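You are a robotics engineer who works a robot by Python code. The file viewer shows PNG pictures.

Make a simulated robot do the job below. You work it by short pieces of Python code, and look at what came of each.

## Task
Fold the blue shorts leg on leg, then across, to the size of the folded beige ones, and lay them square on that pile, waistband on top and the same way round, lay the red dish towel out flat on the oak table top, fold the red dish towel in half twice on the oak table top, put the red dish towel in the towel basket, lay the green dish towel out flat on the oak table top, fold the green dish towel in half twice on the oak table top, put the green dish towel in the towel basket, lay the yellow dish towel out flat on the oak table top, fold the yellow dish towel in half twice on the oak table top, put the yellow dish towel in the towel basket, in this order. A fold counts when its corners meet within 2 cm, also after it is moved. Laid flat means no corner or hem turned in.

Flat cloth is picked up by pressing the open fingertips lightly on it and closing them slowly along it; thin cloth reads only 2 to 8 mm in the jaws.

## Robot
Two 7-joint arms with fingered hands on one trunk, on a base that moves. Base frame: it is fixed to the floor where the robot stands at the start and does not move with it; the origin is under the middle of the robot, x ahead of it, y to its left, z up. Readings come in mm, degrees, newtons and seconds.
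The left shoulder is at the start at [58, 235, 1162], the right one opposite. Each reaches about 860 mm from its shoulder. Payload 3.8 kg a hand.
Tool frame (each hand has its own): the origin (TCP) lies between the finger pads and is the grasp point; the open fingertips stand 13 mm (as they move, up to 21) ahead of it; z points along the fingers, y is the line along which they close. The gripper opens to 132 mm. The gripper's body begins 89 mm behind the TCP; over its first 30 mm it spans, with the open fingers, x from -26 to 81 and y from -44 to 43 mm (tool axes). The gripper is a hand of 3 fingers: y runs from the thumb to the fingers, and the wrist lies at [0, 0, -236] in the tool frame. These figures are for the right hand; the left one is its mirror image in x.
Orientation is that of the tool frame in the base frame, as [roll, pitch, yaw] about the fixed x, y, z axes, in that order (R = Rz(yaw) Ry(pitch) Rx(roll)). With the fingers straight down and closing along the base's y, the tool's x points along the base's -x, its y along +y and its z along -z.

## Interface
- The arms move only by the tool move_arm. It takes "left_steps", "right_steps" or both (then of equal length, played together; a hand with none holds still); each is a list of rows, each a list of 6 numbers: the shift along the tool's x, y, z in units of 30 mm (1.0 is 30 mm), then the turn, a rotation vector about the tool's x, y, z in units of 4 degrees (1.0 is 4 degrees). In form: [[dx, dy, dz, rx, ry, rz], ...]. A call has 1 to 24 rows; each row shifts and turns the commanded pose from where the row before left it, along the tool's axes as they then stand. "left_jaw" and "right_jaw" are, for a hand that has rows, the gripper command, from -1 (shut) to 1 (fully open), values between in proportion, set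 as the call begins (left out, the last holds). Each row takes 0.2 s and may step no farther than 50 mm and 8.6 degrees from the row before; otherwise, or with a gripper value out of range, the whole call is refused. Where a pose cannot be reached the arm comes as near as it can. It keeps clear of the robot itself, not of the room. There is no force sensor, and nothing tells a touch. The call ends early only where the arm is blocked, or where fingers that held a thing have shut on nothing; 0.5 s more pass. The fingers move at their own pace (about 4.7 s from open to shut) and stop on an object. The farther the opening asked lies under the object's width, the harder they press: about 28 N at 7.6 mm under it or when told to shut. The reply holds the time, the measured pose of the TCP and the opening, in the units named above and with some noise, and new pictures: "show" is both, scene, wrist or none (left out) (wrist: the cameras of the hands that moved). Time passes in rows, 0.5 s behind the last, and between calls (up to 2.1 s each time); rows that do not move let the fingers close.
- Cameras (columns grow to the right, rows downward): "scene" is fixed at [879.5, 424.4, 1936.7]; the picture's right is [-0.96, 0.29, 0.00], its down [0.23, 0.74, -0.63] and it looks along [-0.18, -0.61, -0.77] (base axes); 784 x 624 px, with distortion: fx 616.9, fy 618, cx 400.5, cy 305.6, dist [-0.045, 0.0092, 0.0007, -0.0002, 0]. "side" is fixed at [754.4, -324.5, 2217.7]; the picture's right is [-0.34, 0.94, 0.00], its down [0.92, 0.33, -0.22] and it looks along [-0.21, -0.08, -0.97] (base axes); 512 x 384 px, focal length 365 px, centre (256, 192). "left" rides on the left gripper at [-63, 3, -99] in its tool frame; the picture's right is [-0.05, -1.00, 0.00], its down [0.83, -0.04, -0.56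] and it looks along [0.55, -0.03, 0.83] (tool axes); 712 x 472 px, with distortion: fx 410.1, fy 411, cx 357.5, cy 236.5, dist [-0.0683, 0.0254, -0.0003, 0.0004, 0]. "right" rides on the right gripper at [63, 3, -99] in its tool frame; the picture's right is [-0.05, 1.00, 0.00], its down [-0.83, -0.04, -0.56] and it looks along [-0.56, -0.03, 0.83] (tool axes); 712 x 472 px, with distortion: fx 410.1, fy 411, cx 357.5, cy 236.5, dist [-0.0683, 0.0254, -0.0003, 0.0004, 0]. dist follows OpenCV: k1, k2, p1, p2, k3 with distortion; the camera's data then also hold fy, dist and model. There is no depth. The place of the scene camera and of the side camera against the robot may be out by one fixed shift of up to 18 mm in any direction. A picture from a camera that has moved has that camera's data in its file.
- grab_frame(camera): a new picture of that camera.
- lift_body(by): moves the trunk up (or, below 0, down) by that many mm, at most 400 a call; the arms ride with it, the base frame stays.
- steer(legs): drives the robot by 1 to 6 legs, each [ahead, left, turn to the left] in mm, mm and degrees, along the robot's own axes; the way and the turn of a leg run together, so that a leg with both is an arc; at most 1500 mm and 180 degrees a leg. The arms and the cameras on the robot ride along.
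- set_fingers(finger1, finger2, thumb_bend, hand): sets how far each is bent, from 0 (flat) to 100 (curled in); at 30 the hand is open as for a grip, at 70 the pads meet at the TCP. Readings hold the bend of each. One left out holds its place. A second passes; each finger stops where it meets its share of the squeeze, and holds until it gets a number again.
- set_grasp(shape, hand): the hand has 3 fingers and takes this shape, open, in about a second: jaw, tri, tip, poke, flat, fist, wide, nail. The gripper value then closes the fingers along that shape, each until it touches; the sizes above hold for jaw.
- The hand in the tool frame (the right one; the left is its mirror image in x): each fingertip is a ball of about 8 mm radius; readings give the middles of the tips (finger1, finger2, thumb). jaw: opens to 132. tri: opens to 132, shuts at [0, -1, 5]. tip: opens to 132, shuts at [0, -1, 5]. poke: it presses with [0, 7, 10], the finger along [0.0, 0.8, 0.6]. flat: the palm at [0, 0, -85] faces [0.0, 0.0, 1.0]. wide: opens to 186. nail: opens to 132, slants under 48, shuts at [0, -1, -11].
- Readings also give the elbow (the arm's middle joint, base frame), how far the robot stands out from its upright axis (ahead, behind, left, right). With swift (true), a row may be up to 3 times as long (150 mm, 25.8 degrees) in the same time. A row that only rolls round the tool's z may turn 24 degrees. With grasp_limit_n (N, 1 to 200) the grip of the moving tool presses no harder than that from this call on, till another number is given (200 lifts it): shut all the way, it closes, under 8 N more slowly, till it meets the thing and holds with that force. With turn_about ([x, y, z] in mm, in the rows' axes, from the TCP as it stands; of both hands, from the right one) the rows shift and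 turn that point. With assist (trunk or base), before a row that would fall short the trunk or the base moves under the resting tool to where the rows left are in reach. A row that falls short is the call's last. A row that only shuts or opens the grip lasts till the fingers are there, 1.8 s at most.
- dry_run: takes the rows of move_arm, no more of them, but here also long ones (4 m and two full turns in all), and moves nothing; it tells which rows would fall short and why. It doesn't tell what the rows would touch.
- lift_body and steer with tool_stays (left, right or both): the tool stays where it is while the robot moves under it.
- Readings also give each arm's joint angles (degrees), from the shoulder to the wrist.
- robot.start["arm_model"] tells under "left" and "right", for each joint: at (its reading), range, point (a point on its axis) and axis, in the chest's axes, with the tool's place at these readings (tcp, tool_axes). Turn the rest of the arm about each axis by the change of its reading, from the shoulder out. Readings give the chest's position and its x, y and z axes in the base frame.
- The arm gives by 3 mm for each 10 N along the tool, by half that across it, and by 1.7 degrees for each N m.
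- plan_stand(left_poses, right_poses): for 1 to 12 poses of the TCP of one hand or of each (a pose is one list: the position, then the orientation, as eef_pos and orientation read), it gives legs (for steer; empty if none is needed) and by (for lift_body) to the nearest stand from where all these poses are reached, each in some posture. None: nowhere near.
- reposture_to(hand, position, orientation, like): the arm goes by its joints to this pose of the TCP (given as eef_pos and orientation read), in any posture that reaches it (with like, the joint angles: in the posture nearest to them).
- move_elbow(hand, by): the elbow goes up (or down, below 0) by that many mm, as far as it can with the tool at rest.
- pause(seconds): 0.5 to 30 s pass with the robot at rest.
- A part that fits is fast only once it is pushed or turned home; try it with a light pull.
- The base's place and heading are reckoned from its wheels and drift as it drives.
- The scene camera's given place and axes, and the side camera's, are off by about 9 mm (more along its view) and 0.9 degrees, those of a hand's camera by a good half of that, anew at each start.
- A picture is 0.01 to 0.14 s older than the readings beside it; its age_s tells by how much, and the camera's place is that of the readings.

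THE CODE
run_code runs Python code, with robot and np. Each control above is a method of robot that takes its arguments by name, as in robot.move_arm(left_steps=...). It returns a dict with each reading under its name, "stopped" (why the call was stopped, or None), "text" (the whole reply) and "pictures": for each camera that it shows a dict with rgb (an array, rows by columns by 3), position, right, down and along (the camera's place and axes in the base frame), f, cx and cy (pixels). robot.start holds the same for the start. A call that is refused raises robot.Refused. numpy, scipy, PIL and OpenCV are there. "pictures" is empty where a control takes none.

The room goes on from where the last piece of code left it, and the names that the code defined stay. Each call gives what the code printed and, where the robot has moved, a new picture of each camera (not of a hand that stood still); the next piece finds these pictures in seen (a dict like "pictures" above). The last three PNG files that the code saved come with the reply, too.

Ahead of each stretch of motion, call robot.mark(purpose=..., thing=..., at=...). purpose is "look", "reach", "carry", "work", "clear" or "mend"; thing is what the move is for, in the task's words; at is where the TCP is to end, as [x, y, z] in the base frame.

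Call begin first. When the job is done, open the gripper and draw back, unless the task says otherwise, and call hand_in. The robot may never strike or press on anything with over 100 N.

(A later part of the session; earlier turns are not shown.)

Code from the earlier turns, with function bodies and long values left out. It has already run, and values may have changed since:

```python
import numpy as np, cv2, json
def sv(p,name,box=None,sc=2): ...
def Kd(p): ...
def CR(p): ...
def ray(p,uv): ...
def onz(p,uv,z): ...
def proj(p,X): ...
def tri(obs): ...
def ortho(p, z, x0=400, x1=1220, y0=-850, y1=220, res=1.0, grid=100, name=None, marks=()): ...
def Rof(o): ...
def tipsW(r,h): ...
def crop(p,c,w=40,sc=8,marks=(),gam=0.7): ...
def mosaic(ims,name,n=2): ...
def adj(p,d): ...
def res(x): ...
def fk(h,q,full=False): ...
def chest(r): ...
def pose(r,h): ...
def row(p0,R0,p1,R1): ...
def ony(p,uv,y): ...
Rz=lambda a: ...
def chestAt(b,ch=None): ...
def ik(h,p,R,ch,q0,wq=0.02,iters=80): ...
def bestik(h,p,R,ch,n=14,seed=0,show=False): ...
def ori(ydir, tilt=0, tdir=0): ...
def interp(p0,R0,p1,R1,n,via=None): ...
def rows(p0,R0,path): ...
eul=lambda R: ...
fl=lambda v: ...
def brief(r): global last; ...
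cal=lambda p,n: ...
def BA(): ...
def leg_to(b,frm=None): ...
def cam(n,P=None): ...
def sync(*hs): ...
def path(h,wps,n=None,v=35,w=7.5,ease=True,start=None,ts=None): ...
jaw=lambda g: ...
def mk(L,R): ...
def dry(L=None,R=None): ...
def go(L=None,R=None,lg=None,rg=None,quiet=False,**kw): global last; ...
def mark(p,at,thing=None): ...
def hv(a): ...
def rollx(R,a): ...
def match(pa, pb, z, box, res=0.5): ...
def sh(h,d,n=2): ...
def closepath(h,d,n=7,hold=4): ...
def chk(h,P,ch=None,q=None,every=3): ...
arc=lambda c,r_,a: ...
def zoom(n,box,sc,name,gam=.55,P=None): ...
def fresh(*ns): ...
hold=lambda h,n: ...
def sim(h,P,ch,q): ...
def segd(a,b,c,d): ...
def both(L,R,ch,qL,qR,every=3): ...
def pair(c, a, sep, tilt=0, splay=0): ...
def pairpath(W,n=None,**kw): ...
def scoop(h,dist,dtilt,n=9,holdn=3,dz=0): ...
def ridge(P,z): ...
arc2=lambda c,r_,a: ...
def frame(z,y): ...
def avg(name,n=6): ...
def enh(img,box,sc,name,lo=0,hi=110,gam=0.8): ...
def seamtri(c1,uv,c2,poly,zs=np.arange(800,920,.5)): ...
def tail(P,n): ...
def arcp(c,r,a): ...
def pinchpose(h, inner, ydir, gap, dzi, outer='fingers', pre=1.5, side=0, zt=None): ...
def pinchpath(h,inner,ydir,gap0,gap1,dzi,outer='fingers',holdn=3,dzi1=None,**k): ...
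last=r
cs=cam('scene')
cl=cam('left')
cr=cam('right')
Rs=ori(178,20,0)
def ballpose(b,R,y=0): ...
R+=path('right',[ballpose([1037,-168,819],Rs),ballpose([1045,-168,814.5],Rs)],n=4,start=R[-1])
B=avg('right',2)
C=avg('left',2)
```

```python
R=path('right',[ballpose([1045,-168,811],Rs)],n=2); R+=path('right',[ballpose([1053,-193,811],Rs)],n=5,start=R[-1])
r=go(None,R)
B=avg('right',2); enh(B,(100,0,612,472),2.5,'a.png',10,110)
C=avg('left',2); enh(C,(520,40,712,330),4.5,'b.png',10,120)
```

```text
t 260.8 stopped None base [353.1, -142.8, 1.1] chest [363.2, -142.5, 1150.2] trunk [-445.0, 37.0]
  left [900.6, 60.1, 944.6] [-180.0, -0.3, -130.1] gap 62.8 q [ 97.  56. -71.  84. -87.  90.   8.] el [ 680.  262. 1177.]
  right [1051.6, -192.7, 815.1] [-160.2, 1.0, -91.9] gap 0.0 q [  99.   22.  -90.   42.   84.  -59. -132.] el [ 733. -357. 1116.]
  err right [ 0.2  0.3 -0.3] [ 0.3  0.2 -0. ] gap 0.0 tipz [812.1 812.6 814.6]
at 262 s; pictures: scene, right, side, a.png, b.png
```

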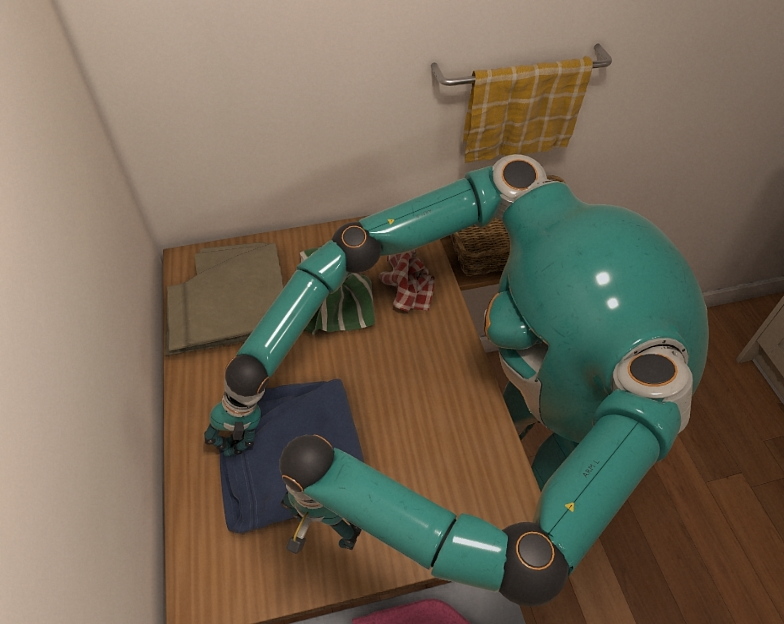

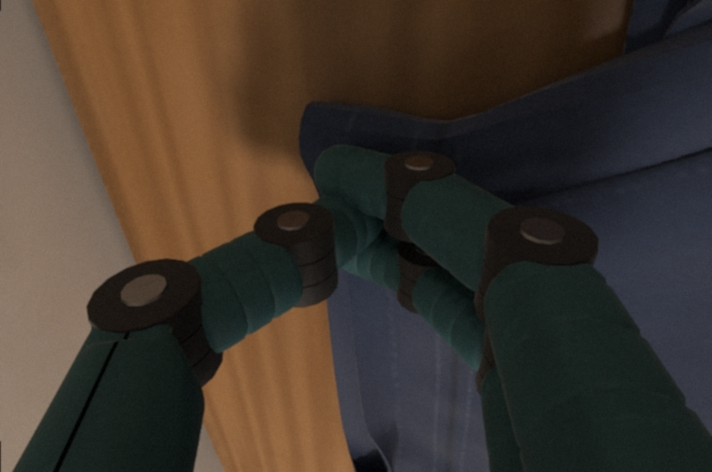

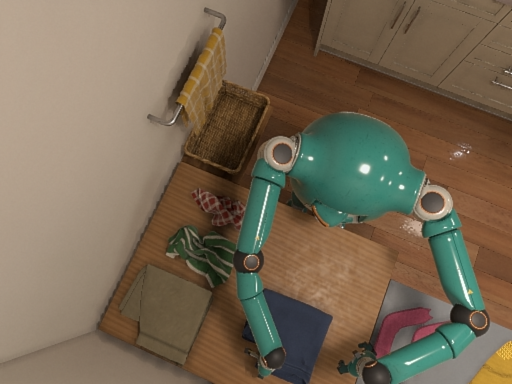

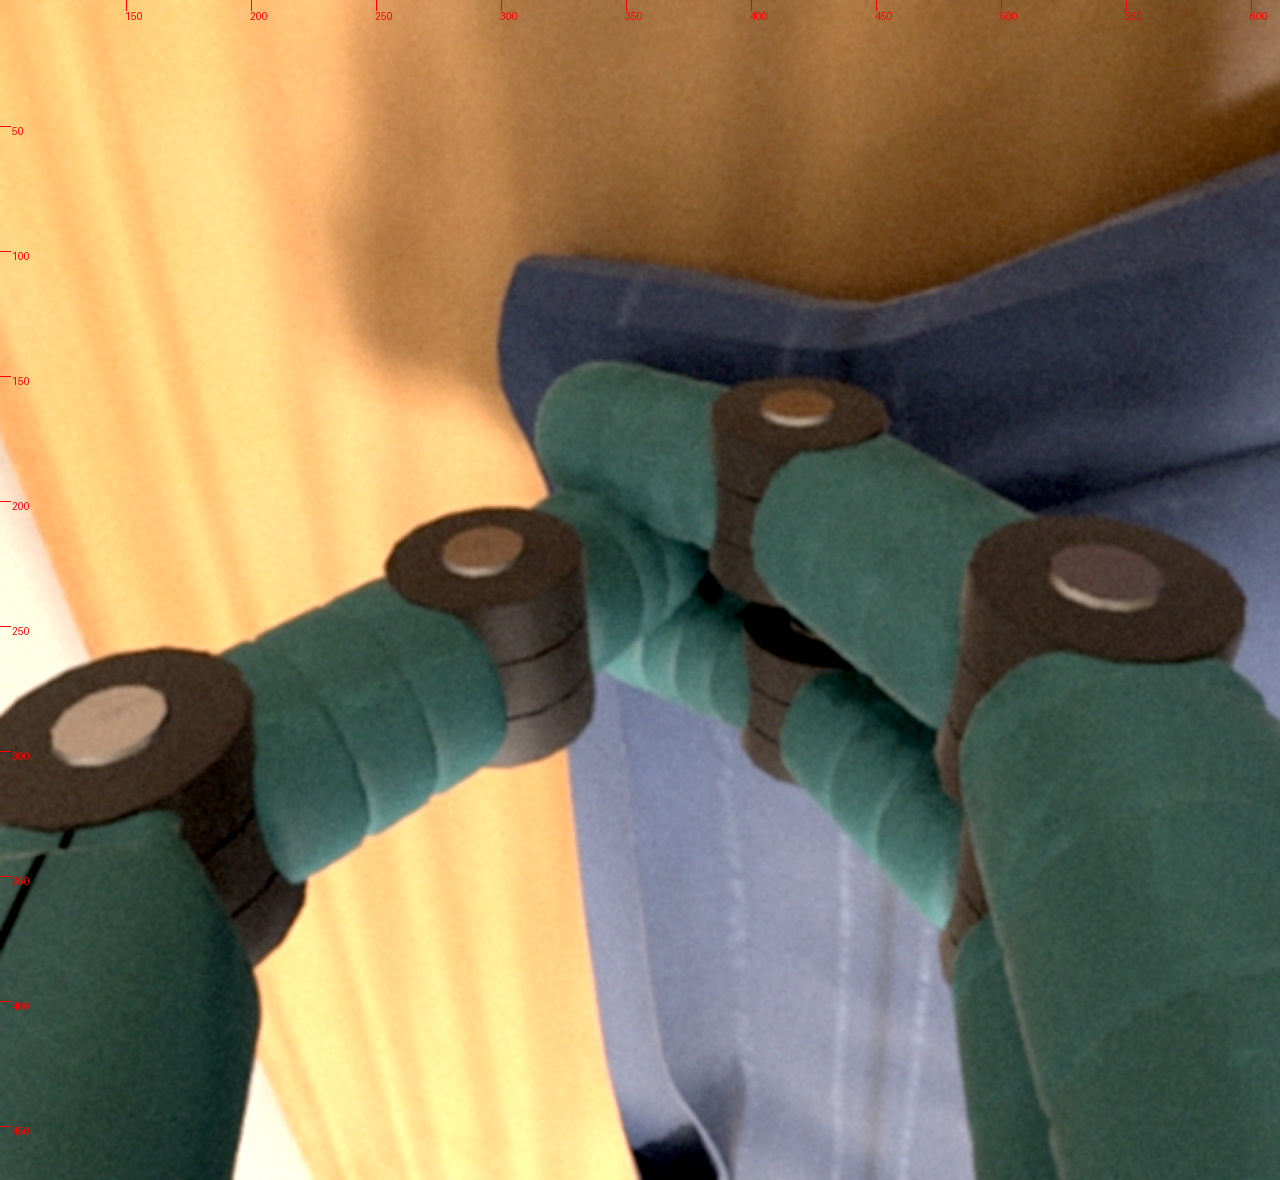

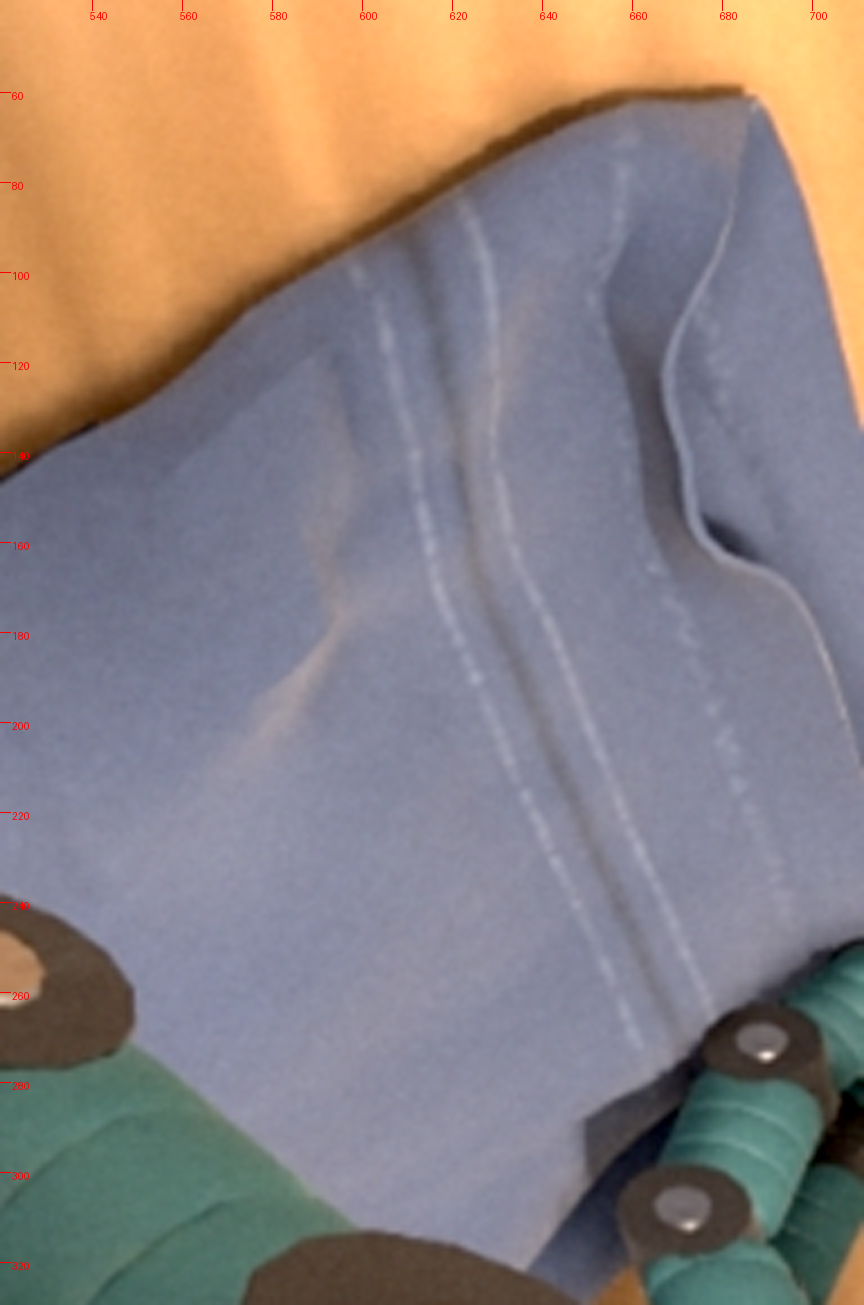

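```python
R=path('right',[ballpose([1046,-178,820],Rs),ballpose([1040,-155,819],Rs),ballpose([1040,-152,807],Rs)],n=6)
r=go(None,R)
B=avg('right',2); enh(B,(100,0,612,472),2.5,'a.png',10,110)
cr=cam('right')
```

```text
t 265.0 stopped None base [353.0, -142.8, 1.1] chest [362.6, -142.5, 1150.1] trunk [-445.0, 37.0]
  left [900.0, 59.9, 944.7] [-180.0, -0.3, -130.1] gap 62.8 q [ 97.  56. -71.  84. -87.  90.   8.] el [ 680.  262. 1177.]
  right [1038.6, -151.6, 813.2] [-160.1, 0.9, -92.0] gap 0.0 q [  99.   17.  -89.   40.   82.  -60. -129.] el [ 729. -328. 1112.]
  err right [0.2 0.4 1.8] [ 0.2  0.1 -0.1] gap 0.0 tipz [811.1 810.7 812.7]
at 265 s; pictures: scene, right, side, a.png
```

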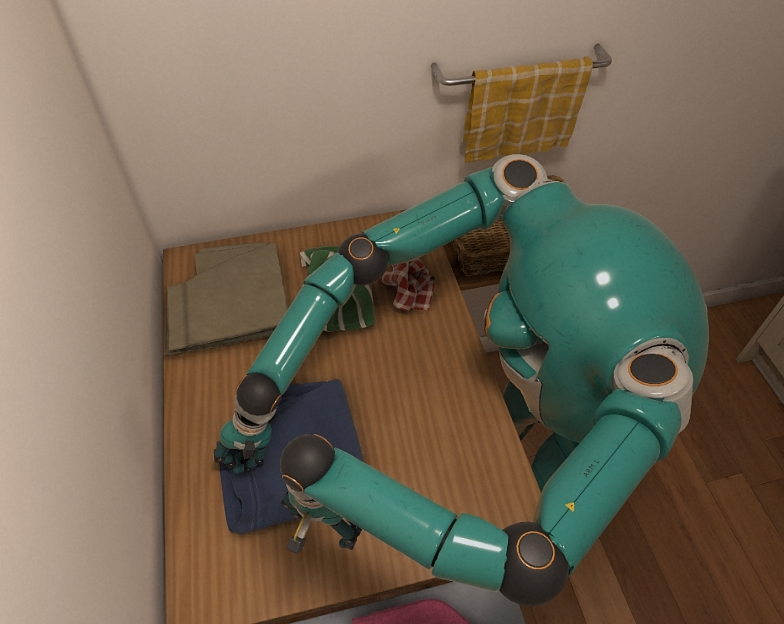

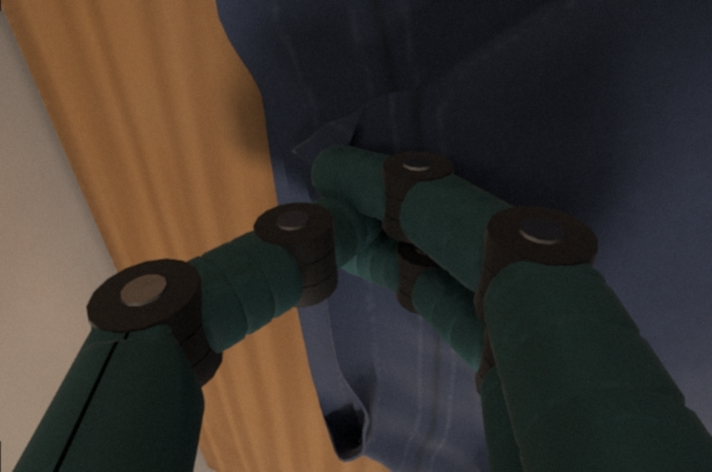

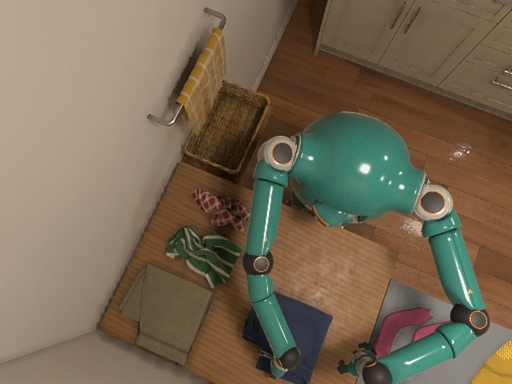

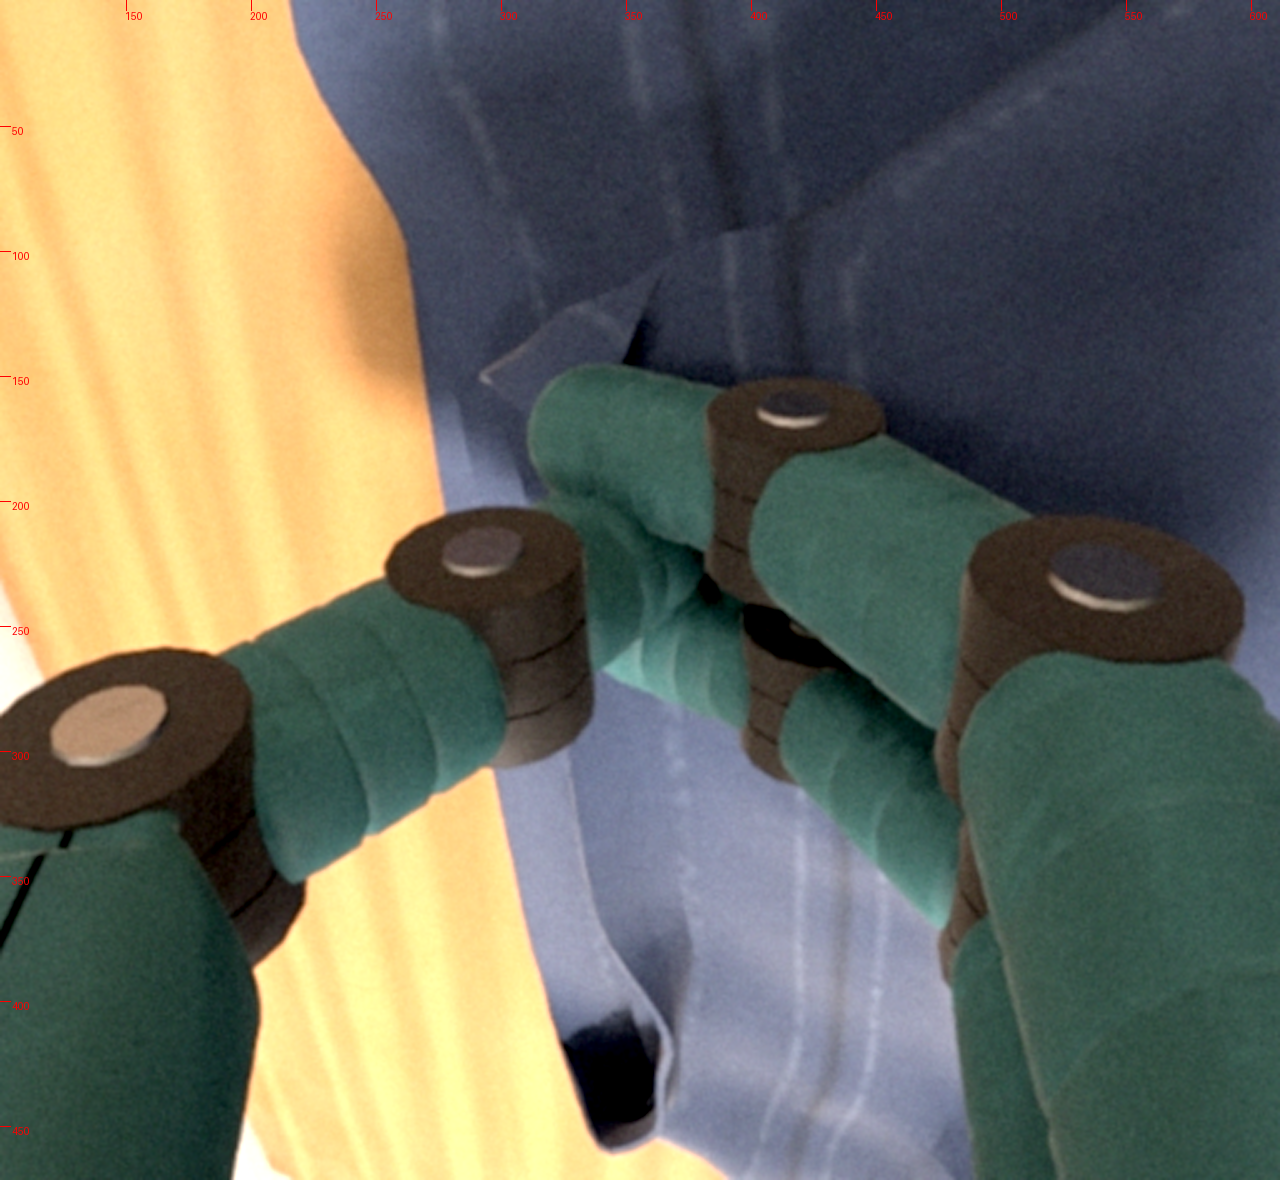

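```python
R=path('right',[ballpose([1047,-177,807],Rs)],n=5)
r=go(None,R)
B=avg('right',2); enh(B,(100,0,612,472),2.5,'a.png',10,110)
C=avg('left',2); enh(C,(520,40,712,330),4.5,'b.png',10,120)
```

```text
t 266.2 stopped None base [353.1, -142.8, 1.1] chest [362.9, -142.3, 1150.0] trunk [-445.0, 37.0]
  left [900.2, 60.1, 944.6] [-180.0, -0.3, -130.1] gap 62.8 q [ 97.  56. -71.  84. -87.  90.   8.] el [ 680.  262. 1177.]
  right [1045.7, -176.0, 812.4] [-160.1, 1.1, -91.9] gap 0.0 q [  98.   21.  -88.   41.   82.  -60. -130.] el [ 732. -347. 1112.]
  err right [0.3 1.  1. ] [ 0.4  0.1 -0. ] gap 0.0 tipz [811.3 809.9 810.6]
at 266 s; pictures: scene, right, side, a.png, b.png
```

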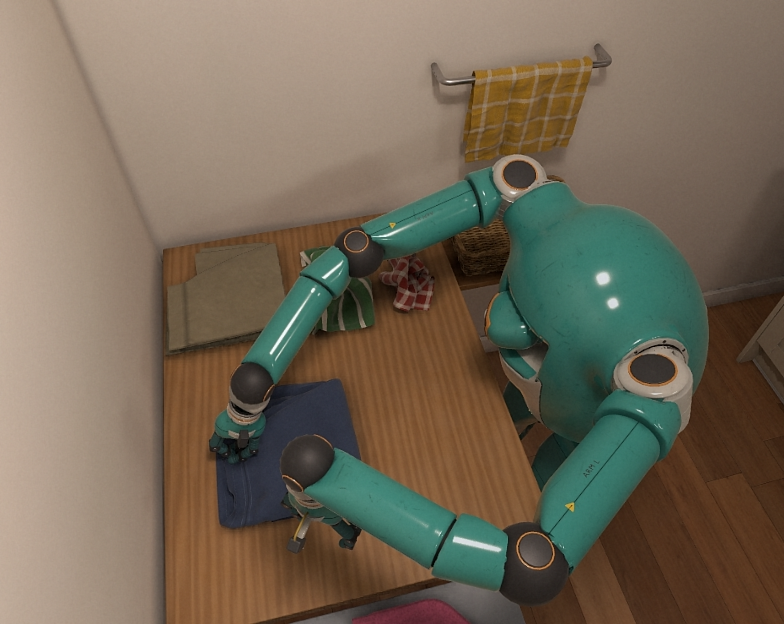

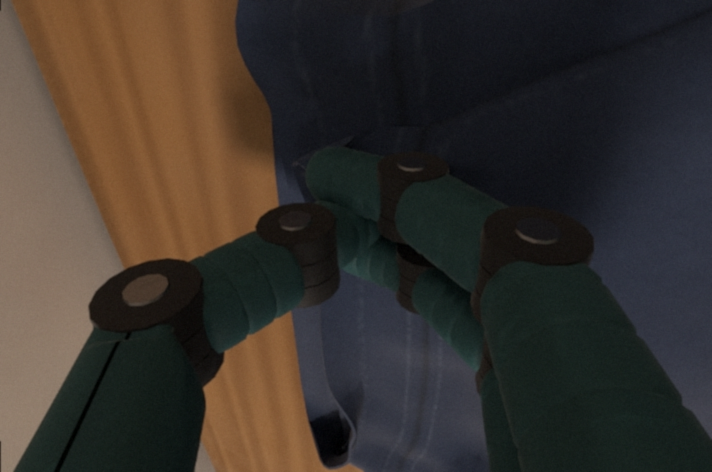

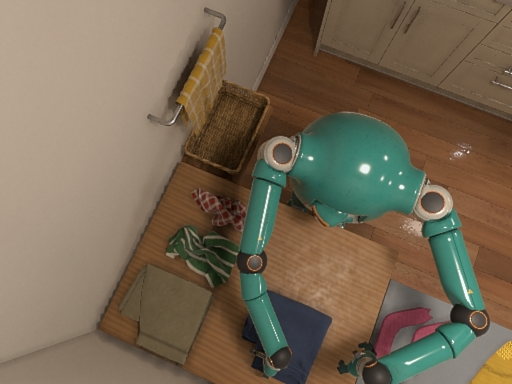

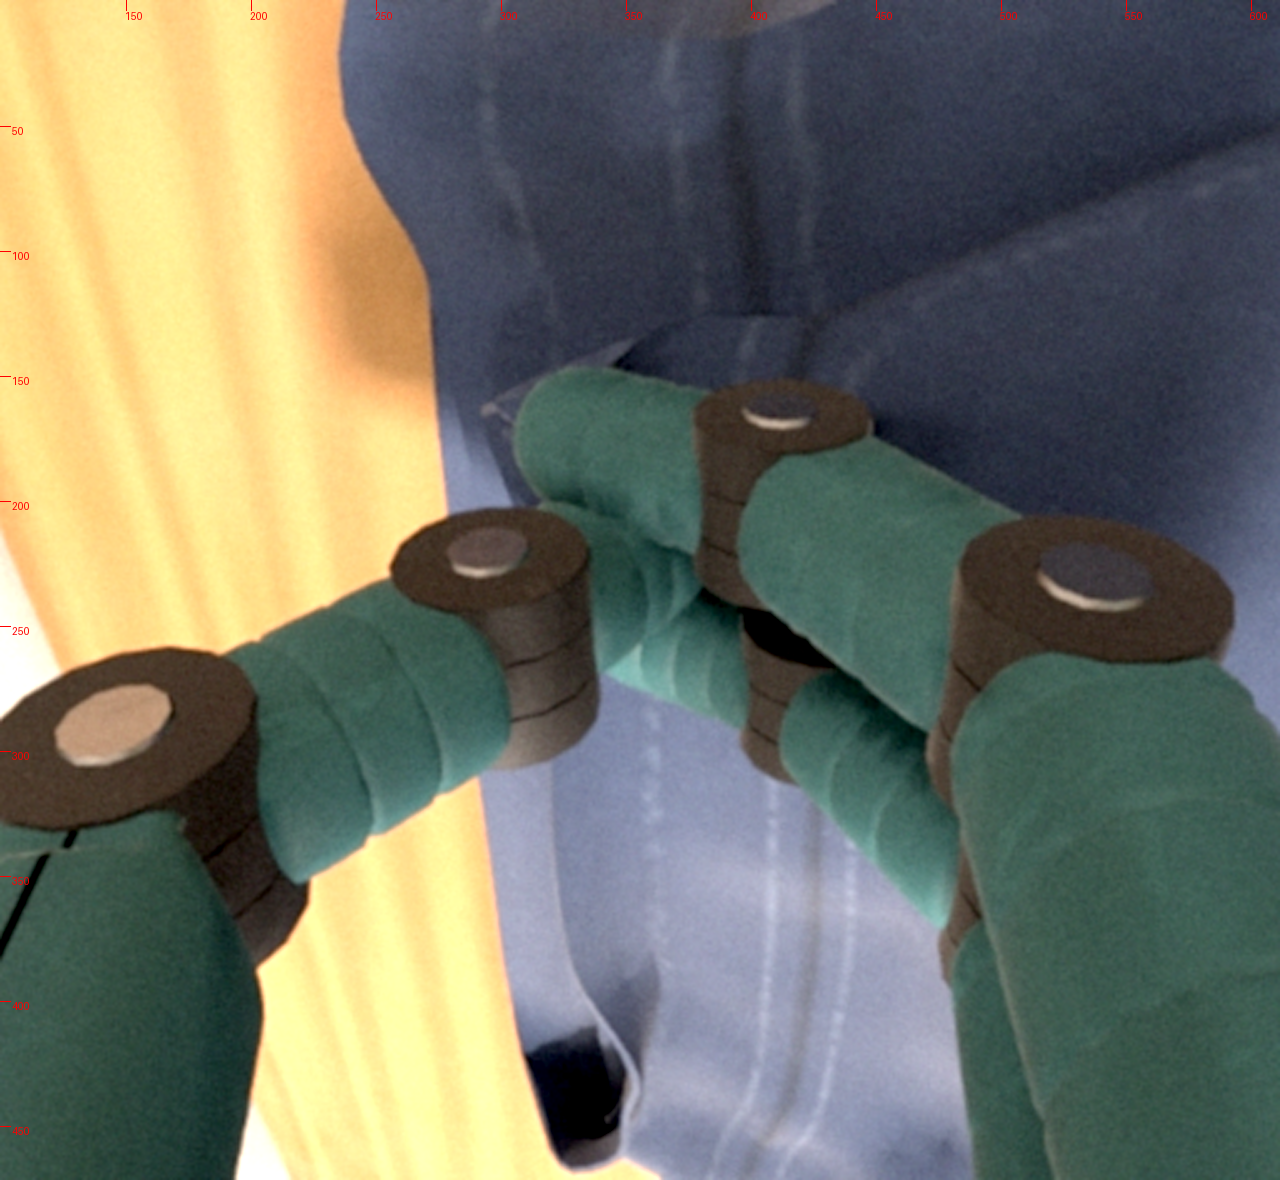

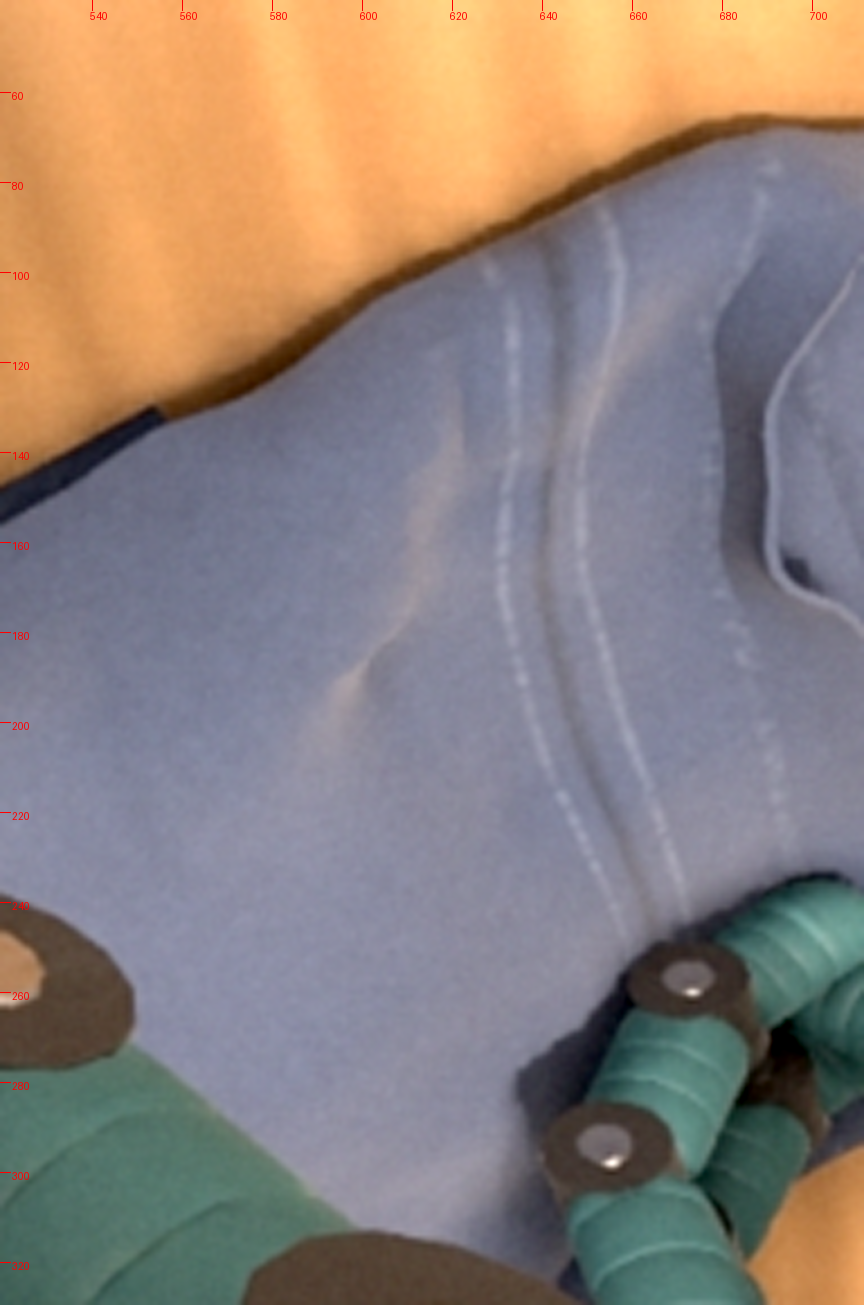

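```python
mark('mend',[1035,-205,850])
R=path('right',[ballpose([1044,-178,830],Rs),(np.array([1032,-205,858.]),ori(140,20,40))],n=7)
r=go(None,R,rg=34)
B=avg('right',3); enh(B,(100,0,612,472),2.5,'a.png',10,110)
A=avg('scene',3); enh(A,(200,400,300,540),9,'b.png',10,120)
```

```text
t 268.0 stopped None base [353.1, -142.8, 1.1] chest [363.4, -142.6, 1149.8] trunk [-445.0, 37.0]
  left [900.4, 59.9, 944.6] [-180.0, -0.3, -130.1] gap 62.8 q [ 97.  56. -71.  84. -87.  90.   8.] el [ 680.  262. 1177.]
  right [1032.8, -204.7, 858.2] [-176.3, 19.7, -129.3] gap 33.9 q [ 97.  35. -81.  56.  92. -60. -98.] el [ 732. -428. 1133.]
  err right [0.8 0.3 0.2] [-0.  -0.1  0. ] gap 33.9 tipz [848.2 855.8 855.1]
at 268 s; pictures: scene, right, side, a.png, b.png
```

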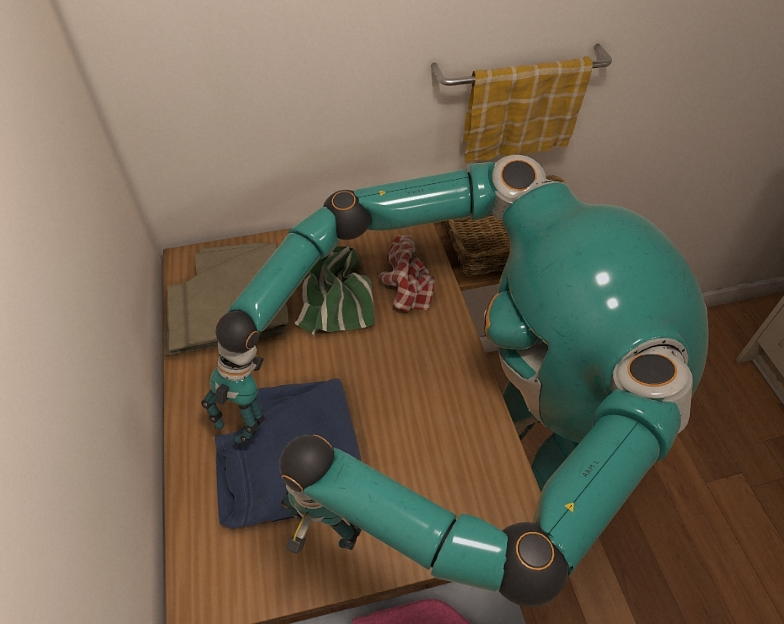

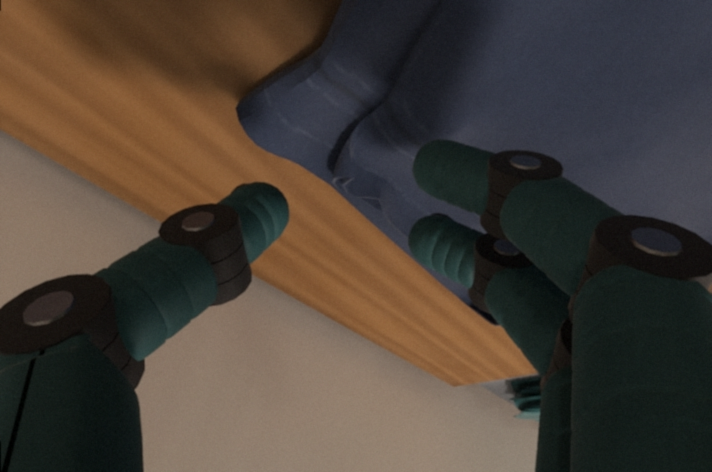

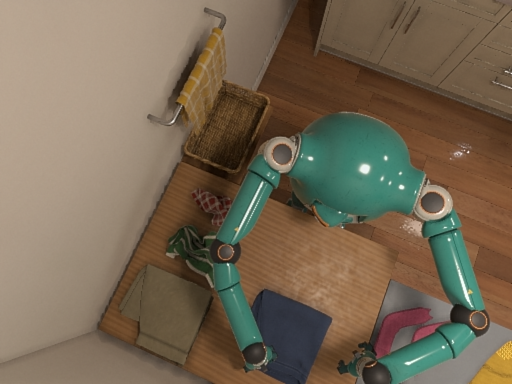

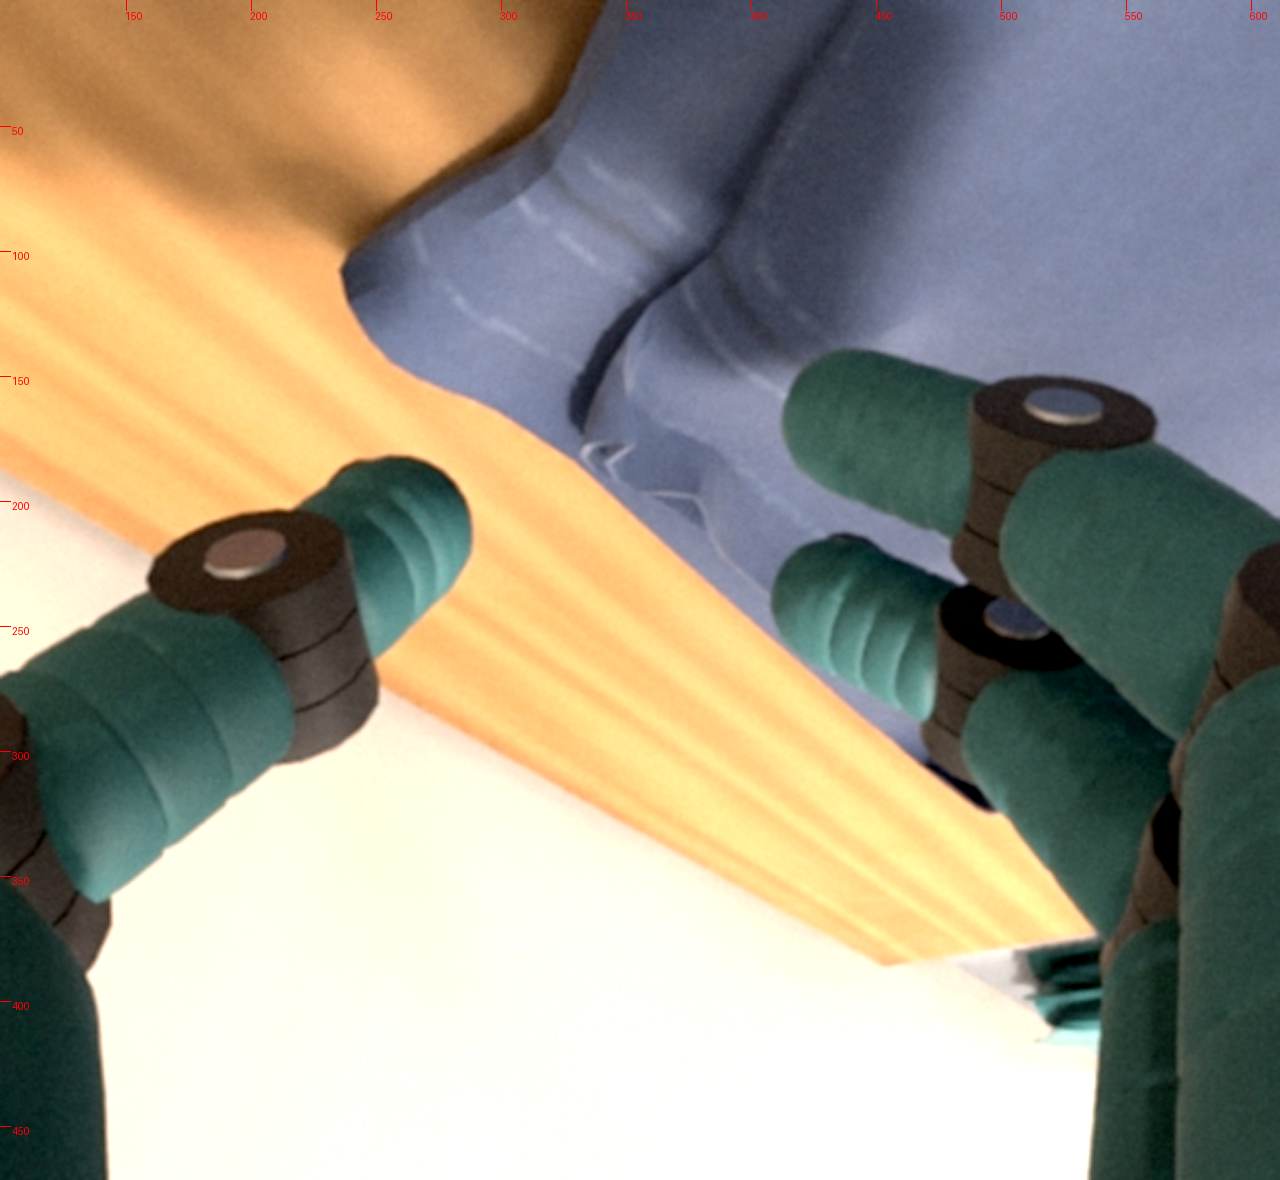

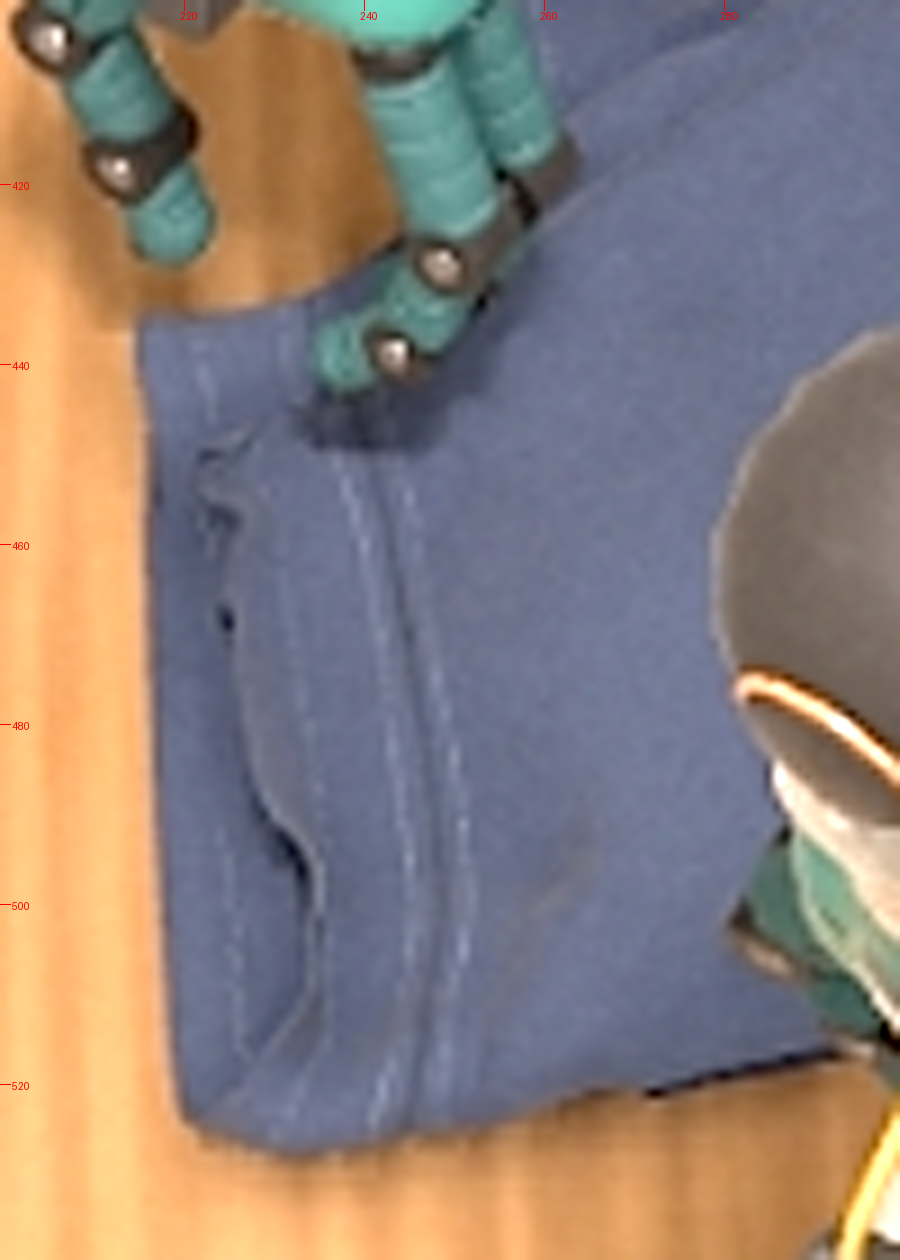

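```python
cs=cam('scene'); cr=cam('right'); cl=cam('left')
print('N corner',tri([(cr,(334,181)),(cs,(222,450.5))]),tri([(cr,(350,177)),(cs,(226.5,447.5))]))
print('F corner',tri([(cr,(236,108)),(cs,(215,435))]), np.round(onz(cr,(236,108),803)))
for uv in [(383,102),(360,118),(345,140),(335,165),(420,35)]: print('N edge',uv,np.round(onz(cr,uv,808)),np.round(onz(cr,uv,814)))
print('F junction',np.round(onz(cr,(315,55),804)))
print(tipsW(last,'right'))
```

```text
N corner (array([1058.2, -186.4,  811.7]), [3.5013433301337464, 3.5013433301334898]) (array([1048.2, -187.4,  816.6]), [3.290758466316572, 3.2907584663167486])
F corner (array([1068.8, -230.3,  800.5]), [2.706310157121309, 2.706310157121553]) [1070. -232.  803.]
N edge (383, 102) [1024. -201.  808.] [1022. -204.  814.]
N edge (360, 118) [1035. -201.  808.] [1032. -204.  814.]
N edge (345, 140) [1046. -197.  808.] [1042. -201.  814.]
N edge (335, 165) [1058. -191.  808.] [1054. -195.  814.]
N edge (420, 35) [1001. -212.  808.] [ 999. -214.  814.]
F junction [1031. -227.  804.]
[[1007.6 -195.6  848.2]
 [1022.3 -178.8  855.8]
 [1053.4 -221.6  855.1]]
at 268 s; pictures: none, as the robot has not moved
```

```python
inn3=np.array([1036,-177.])
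kw=dict(outer='thumb',side=-20,zt=805,pre=1.0)
p0=pinchpose('right',inn3,105,26,6.5,**kw); print(p0[0],p0[1][:,2])
R=path('right',[(p0[0]+[-3,-2,18],p0[1]),p0],n=7)
print(dry(None,R))
r=go(None,R,rg=26)
B=avg('right',2); enh(B,(100,0,612,472),2.5,'a.png',10,110)
```

```text
[1040.1 -198.3  815.5] [ 0.3  0.2 -0.9]
every row is in reach
True
t 269.9 stopped None base [353.1, -142.8, 1.1] chest [362.9, -142.5, 1150.3] trunk [-445.0, 37.0]
  left [900.3, 60.0, 944.7] [-180.0, -0.3, -130.1] gap 62.8 q [ 97.  56. -71.  84. -87.  90.   8.] el [ 680.  262. 1178.]
  right [1040.6, -197.7, 815.7] [170.5, 19.7, -168.3] gap 25.7 q [ 94.  31. -82.  50.  90. -54. -63.] el [ 730. -413. 1107.]
  err right [0.5 0.6 0.2] [ 0.1  0.1 -0.1] gap 25.7 tipz [810.7 818.2 808.9]
at 270 s; pictures: scene, right, side, a.png
```

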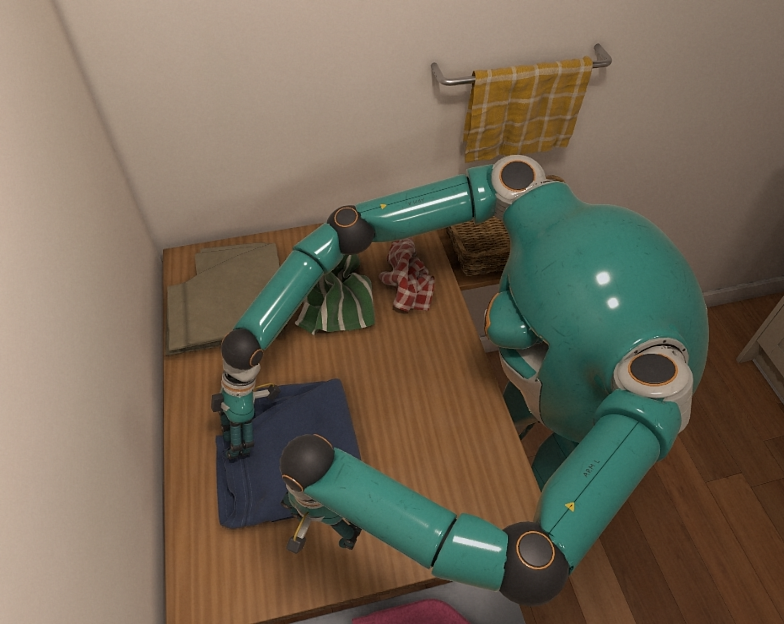

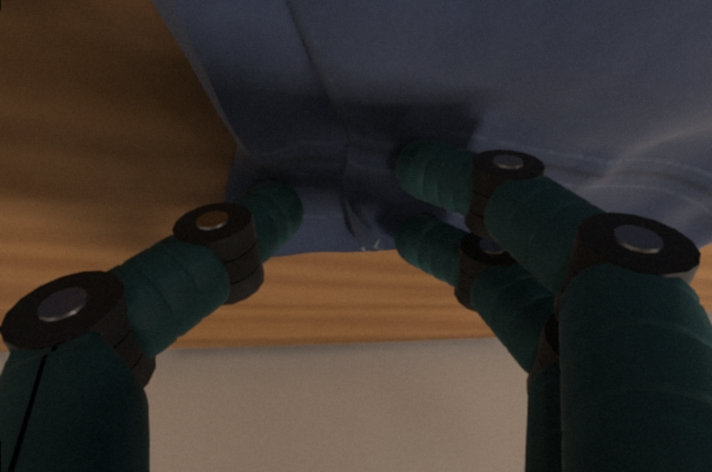

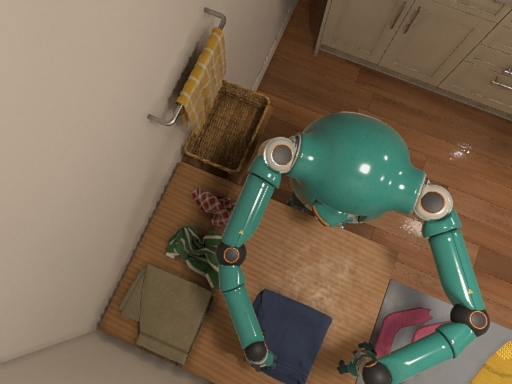

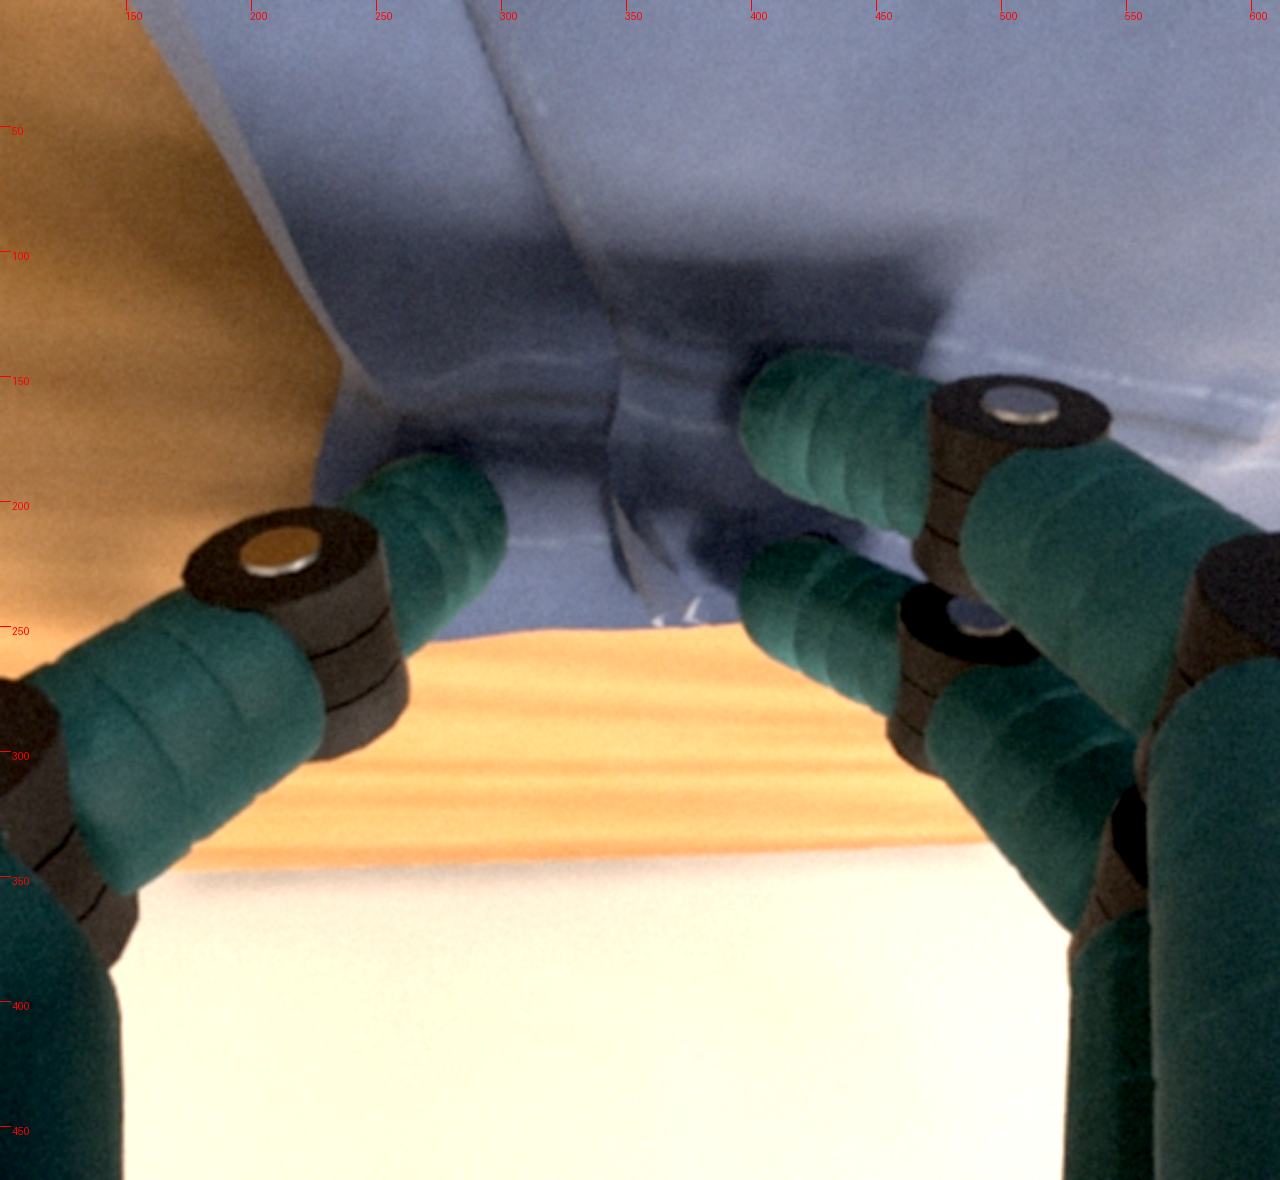

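```python
r=go(None,pinchpath('right',inn3,105,26,0,6.5,dzi1=4.5,holdn=3,**kw),rg=0)
print(last['right_fingertips'])
B=avg('right',2); enh(B,(100,0,612,472),2.5,'a.png',10,110)
```

```text
t 272.0 stopped None base [353.1, -142.8, 1.1] chest [363.2, -142.4, 1149.8] trunk [-445.0, 37.0]
  left [900.2, 60.1, 944.4] [-180.0, -0.3, -130.1] gap 62.8 q [ 97.  56. -71.  84. -87.  90.   8.] el [ 680.  262. 1177.]
  right [1037.6, -185.4, 816.5] [162.9, 19.3, -170.8] gap 0.0 q [ 92.  32. -80.  50.  97. -52. -68.] el [ 729. -419. 1100.]
  err right [0.7 0.8 2.1] [ 0.3 -0.  -0. ] gap 0.0 tipz [809.6 817.7 813. ]
[[11.9, 7.7, 5.7], [-12.3, -4.0, 2.0], [-0.3, -4.5, 2.6]]
at 272 s; pictures: scene, right, side, a.png
```

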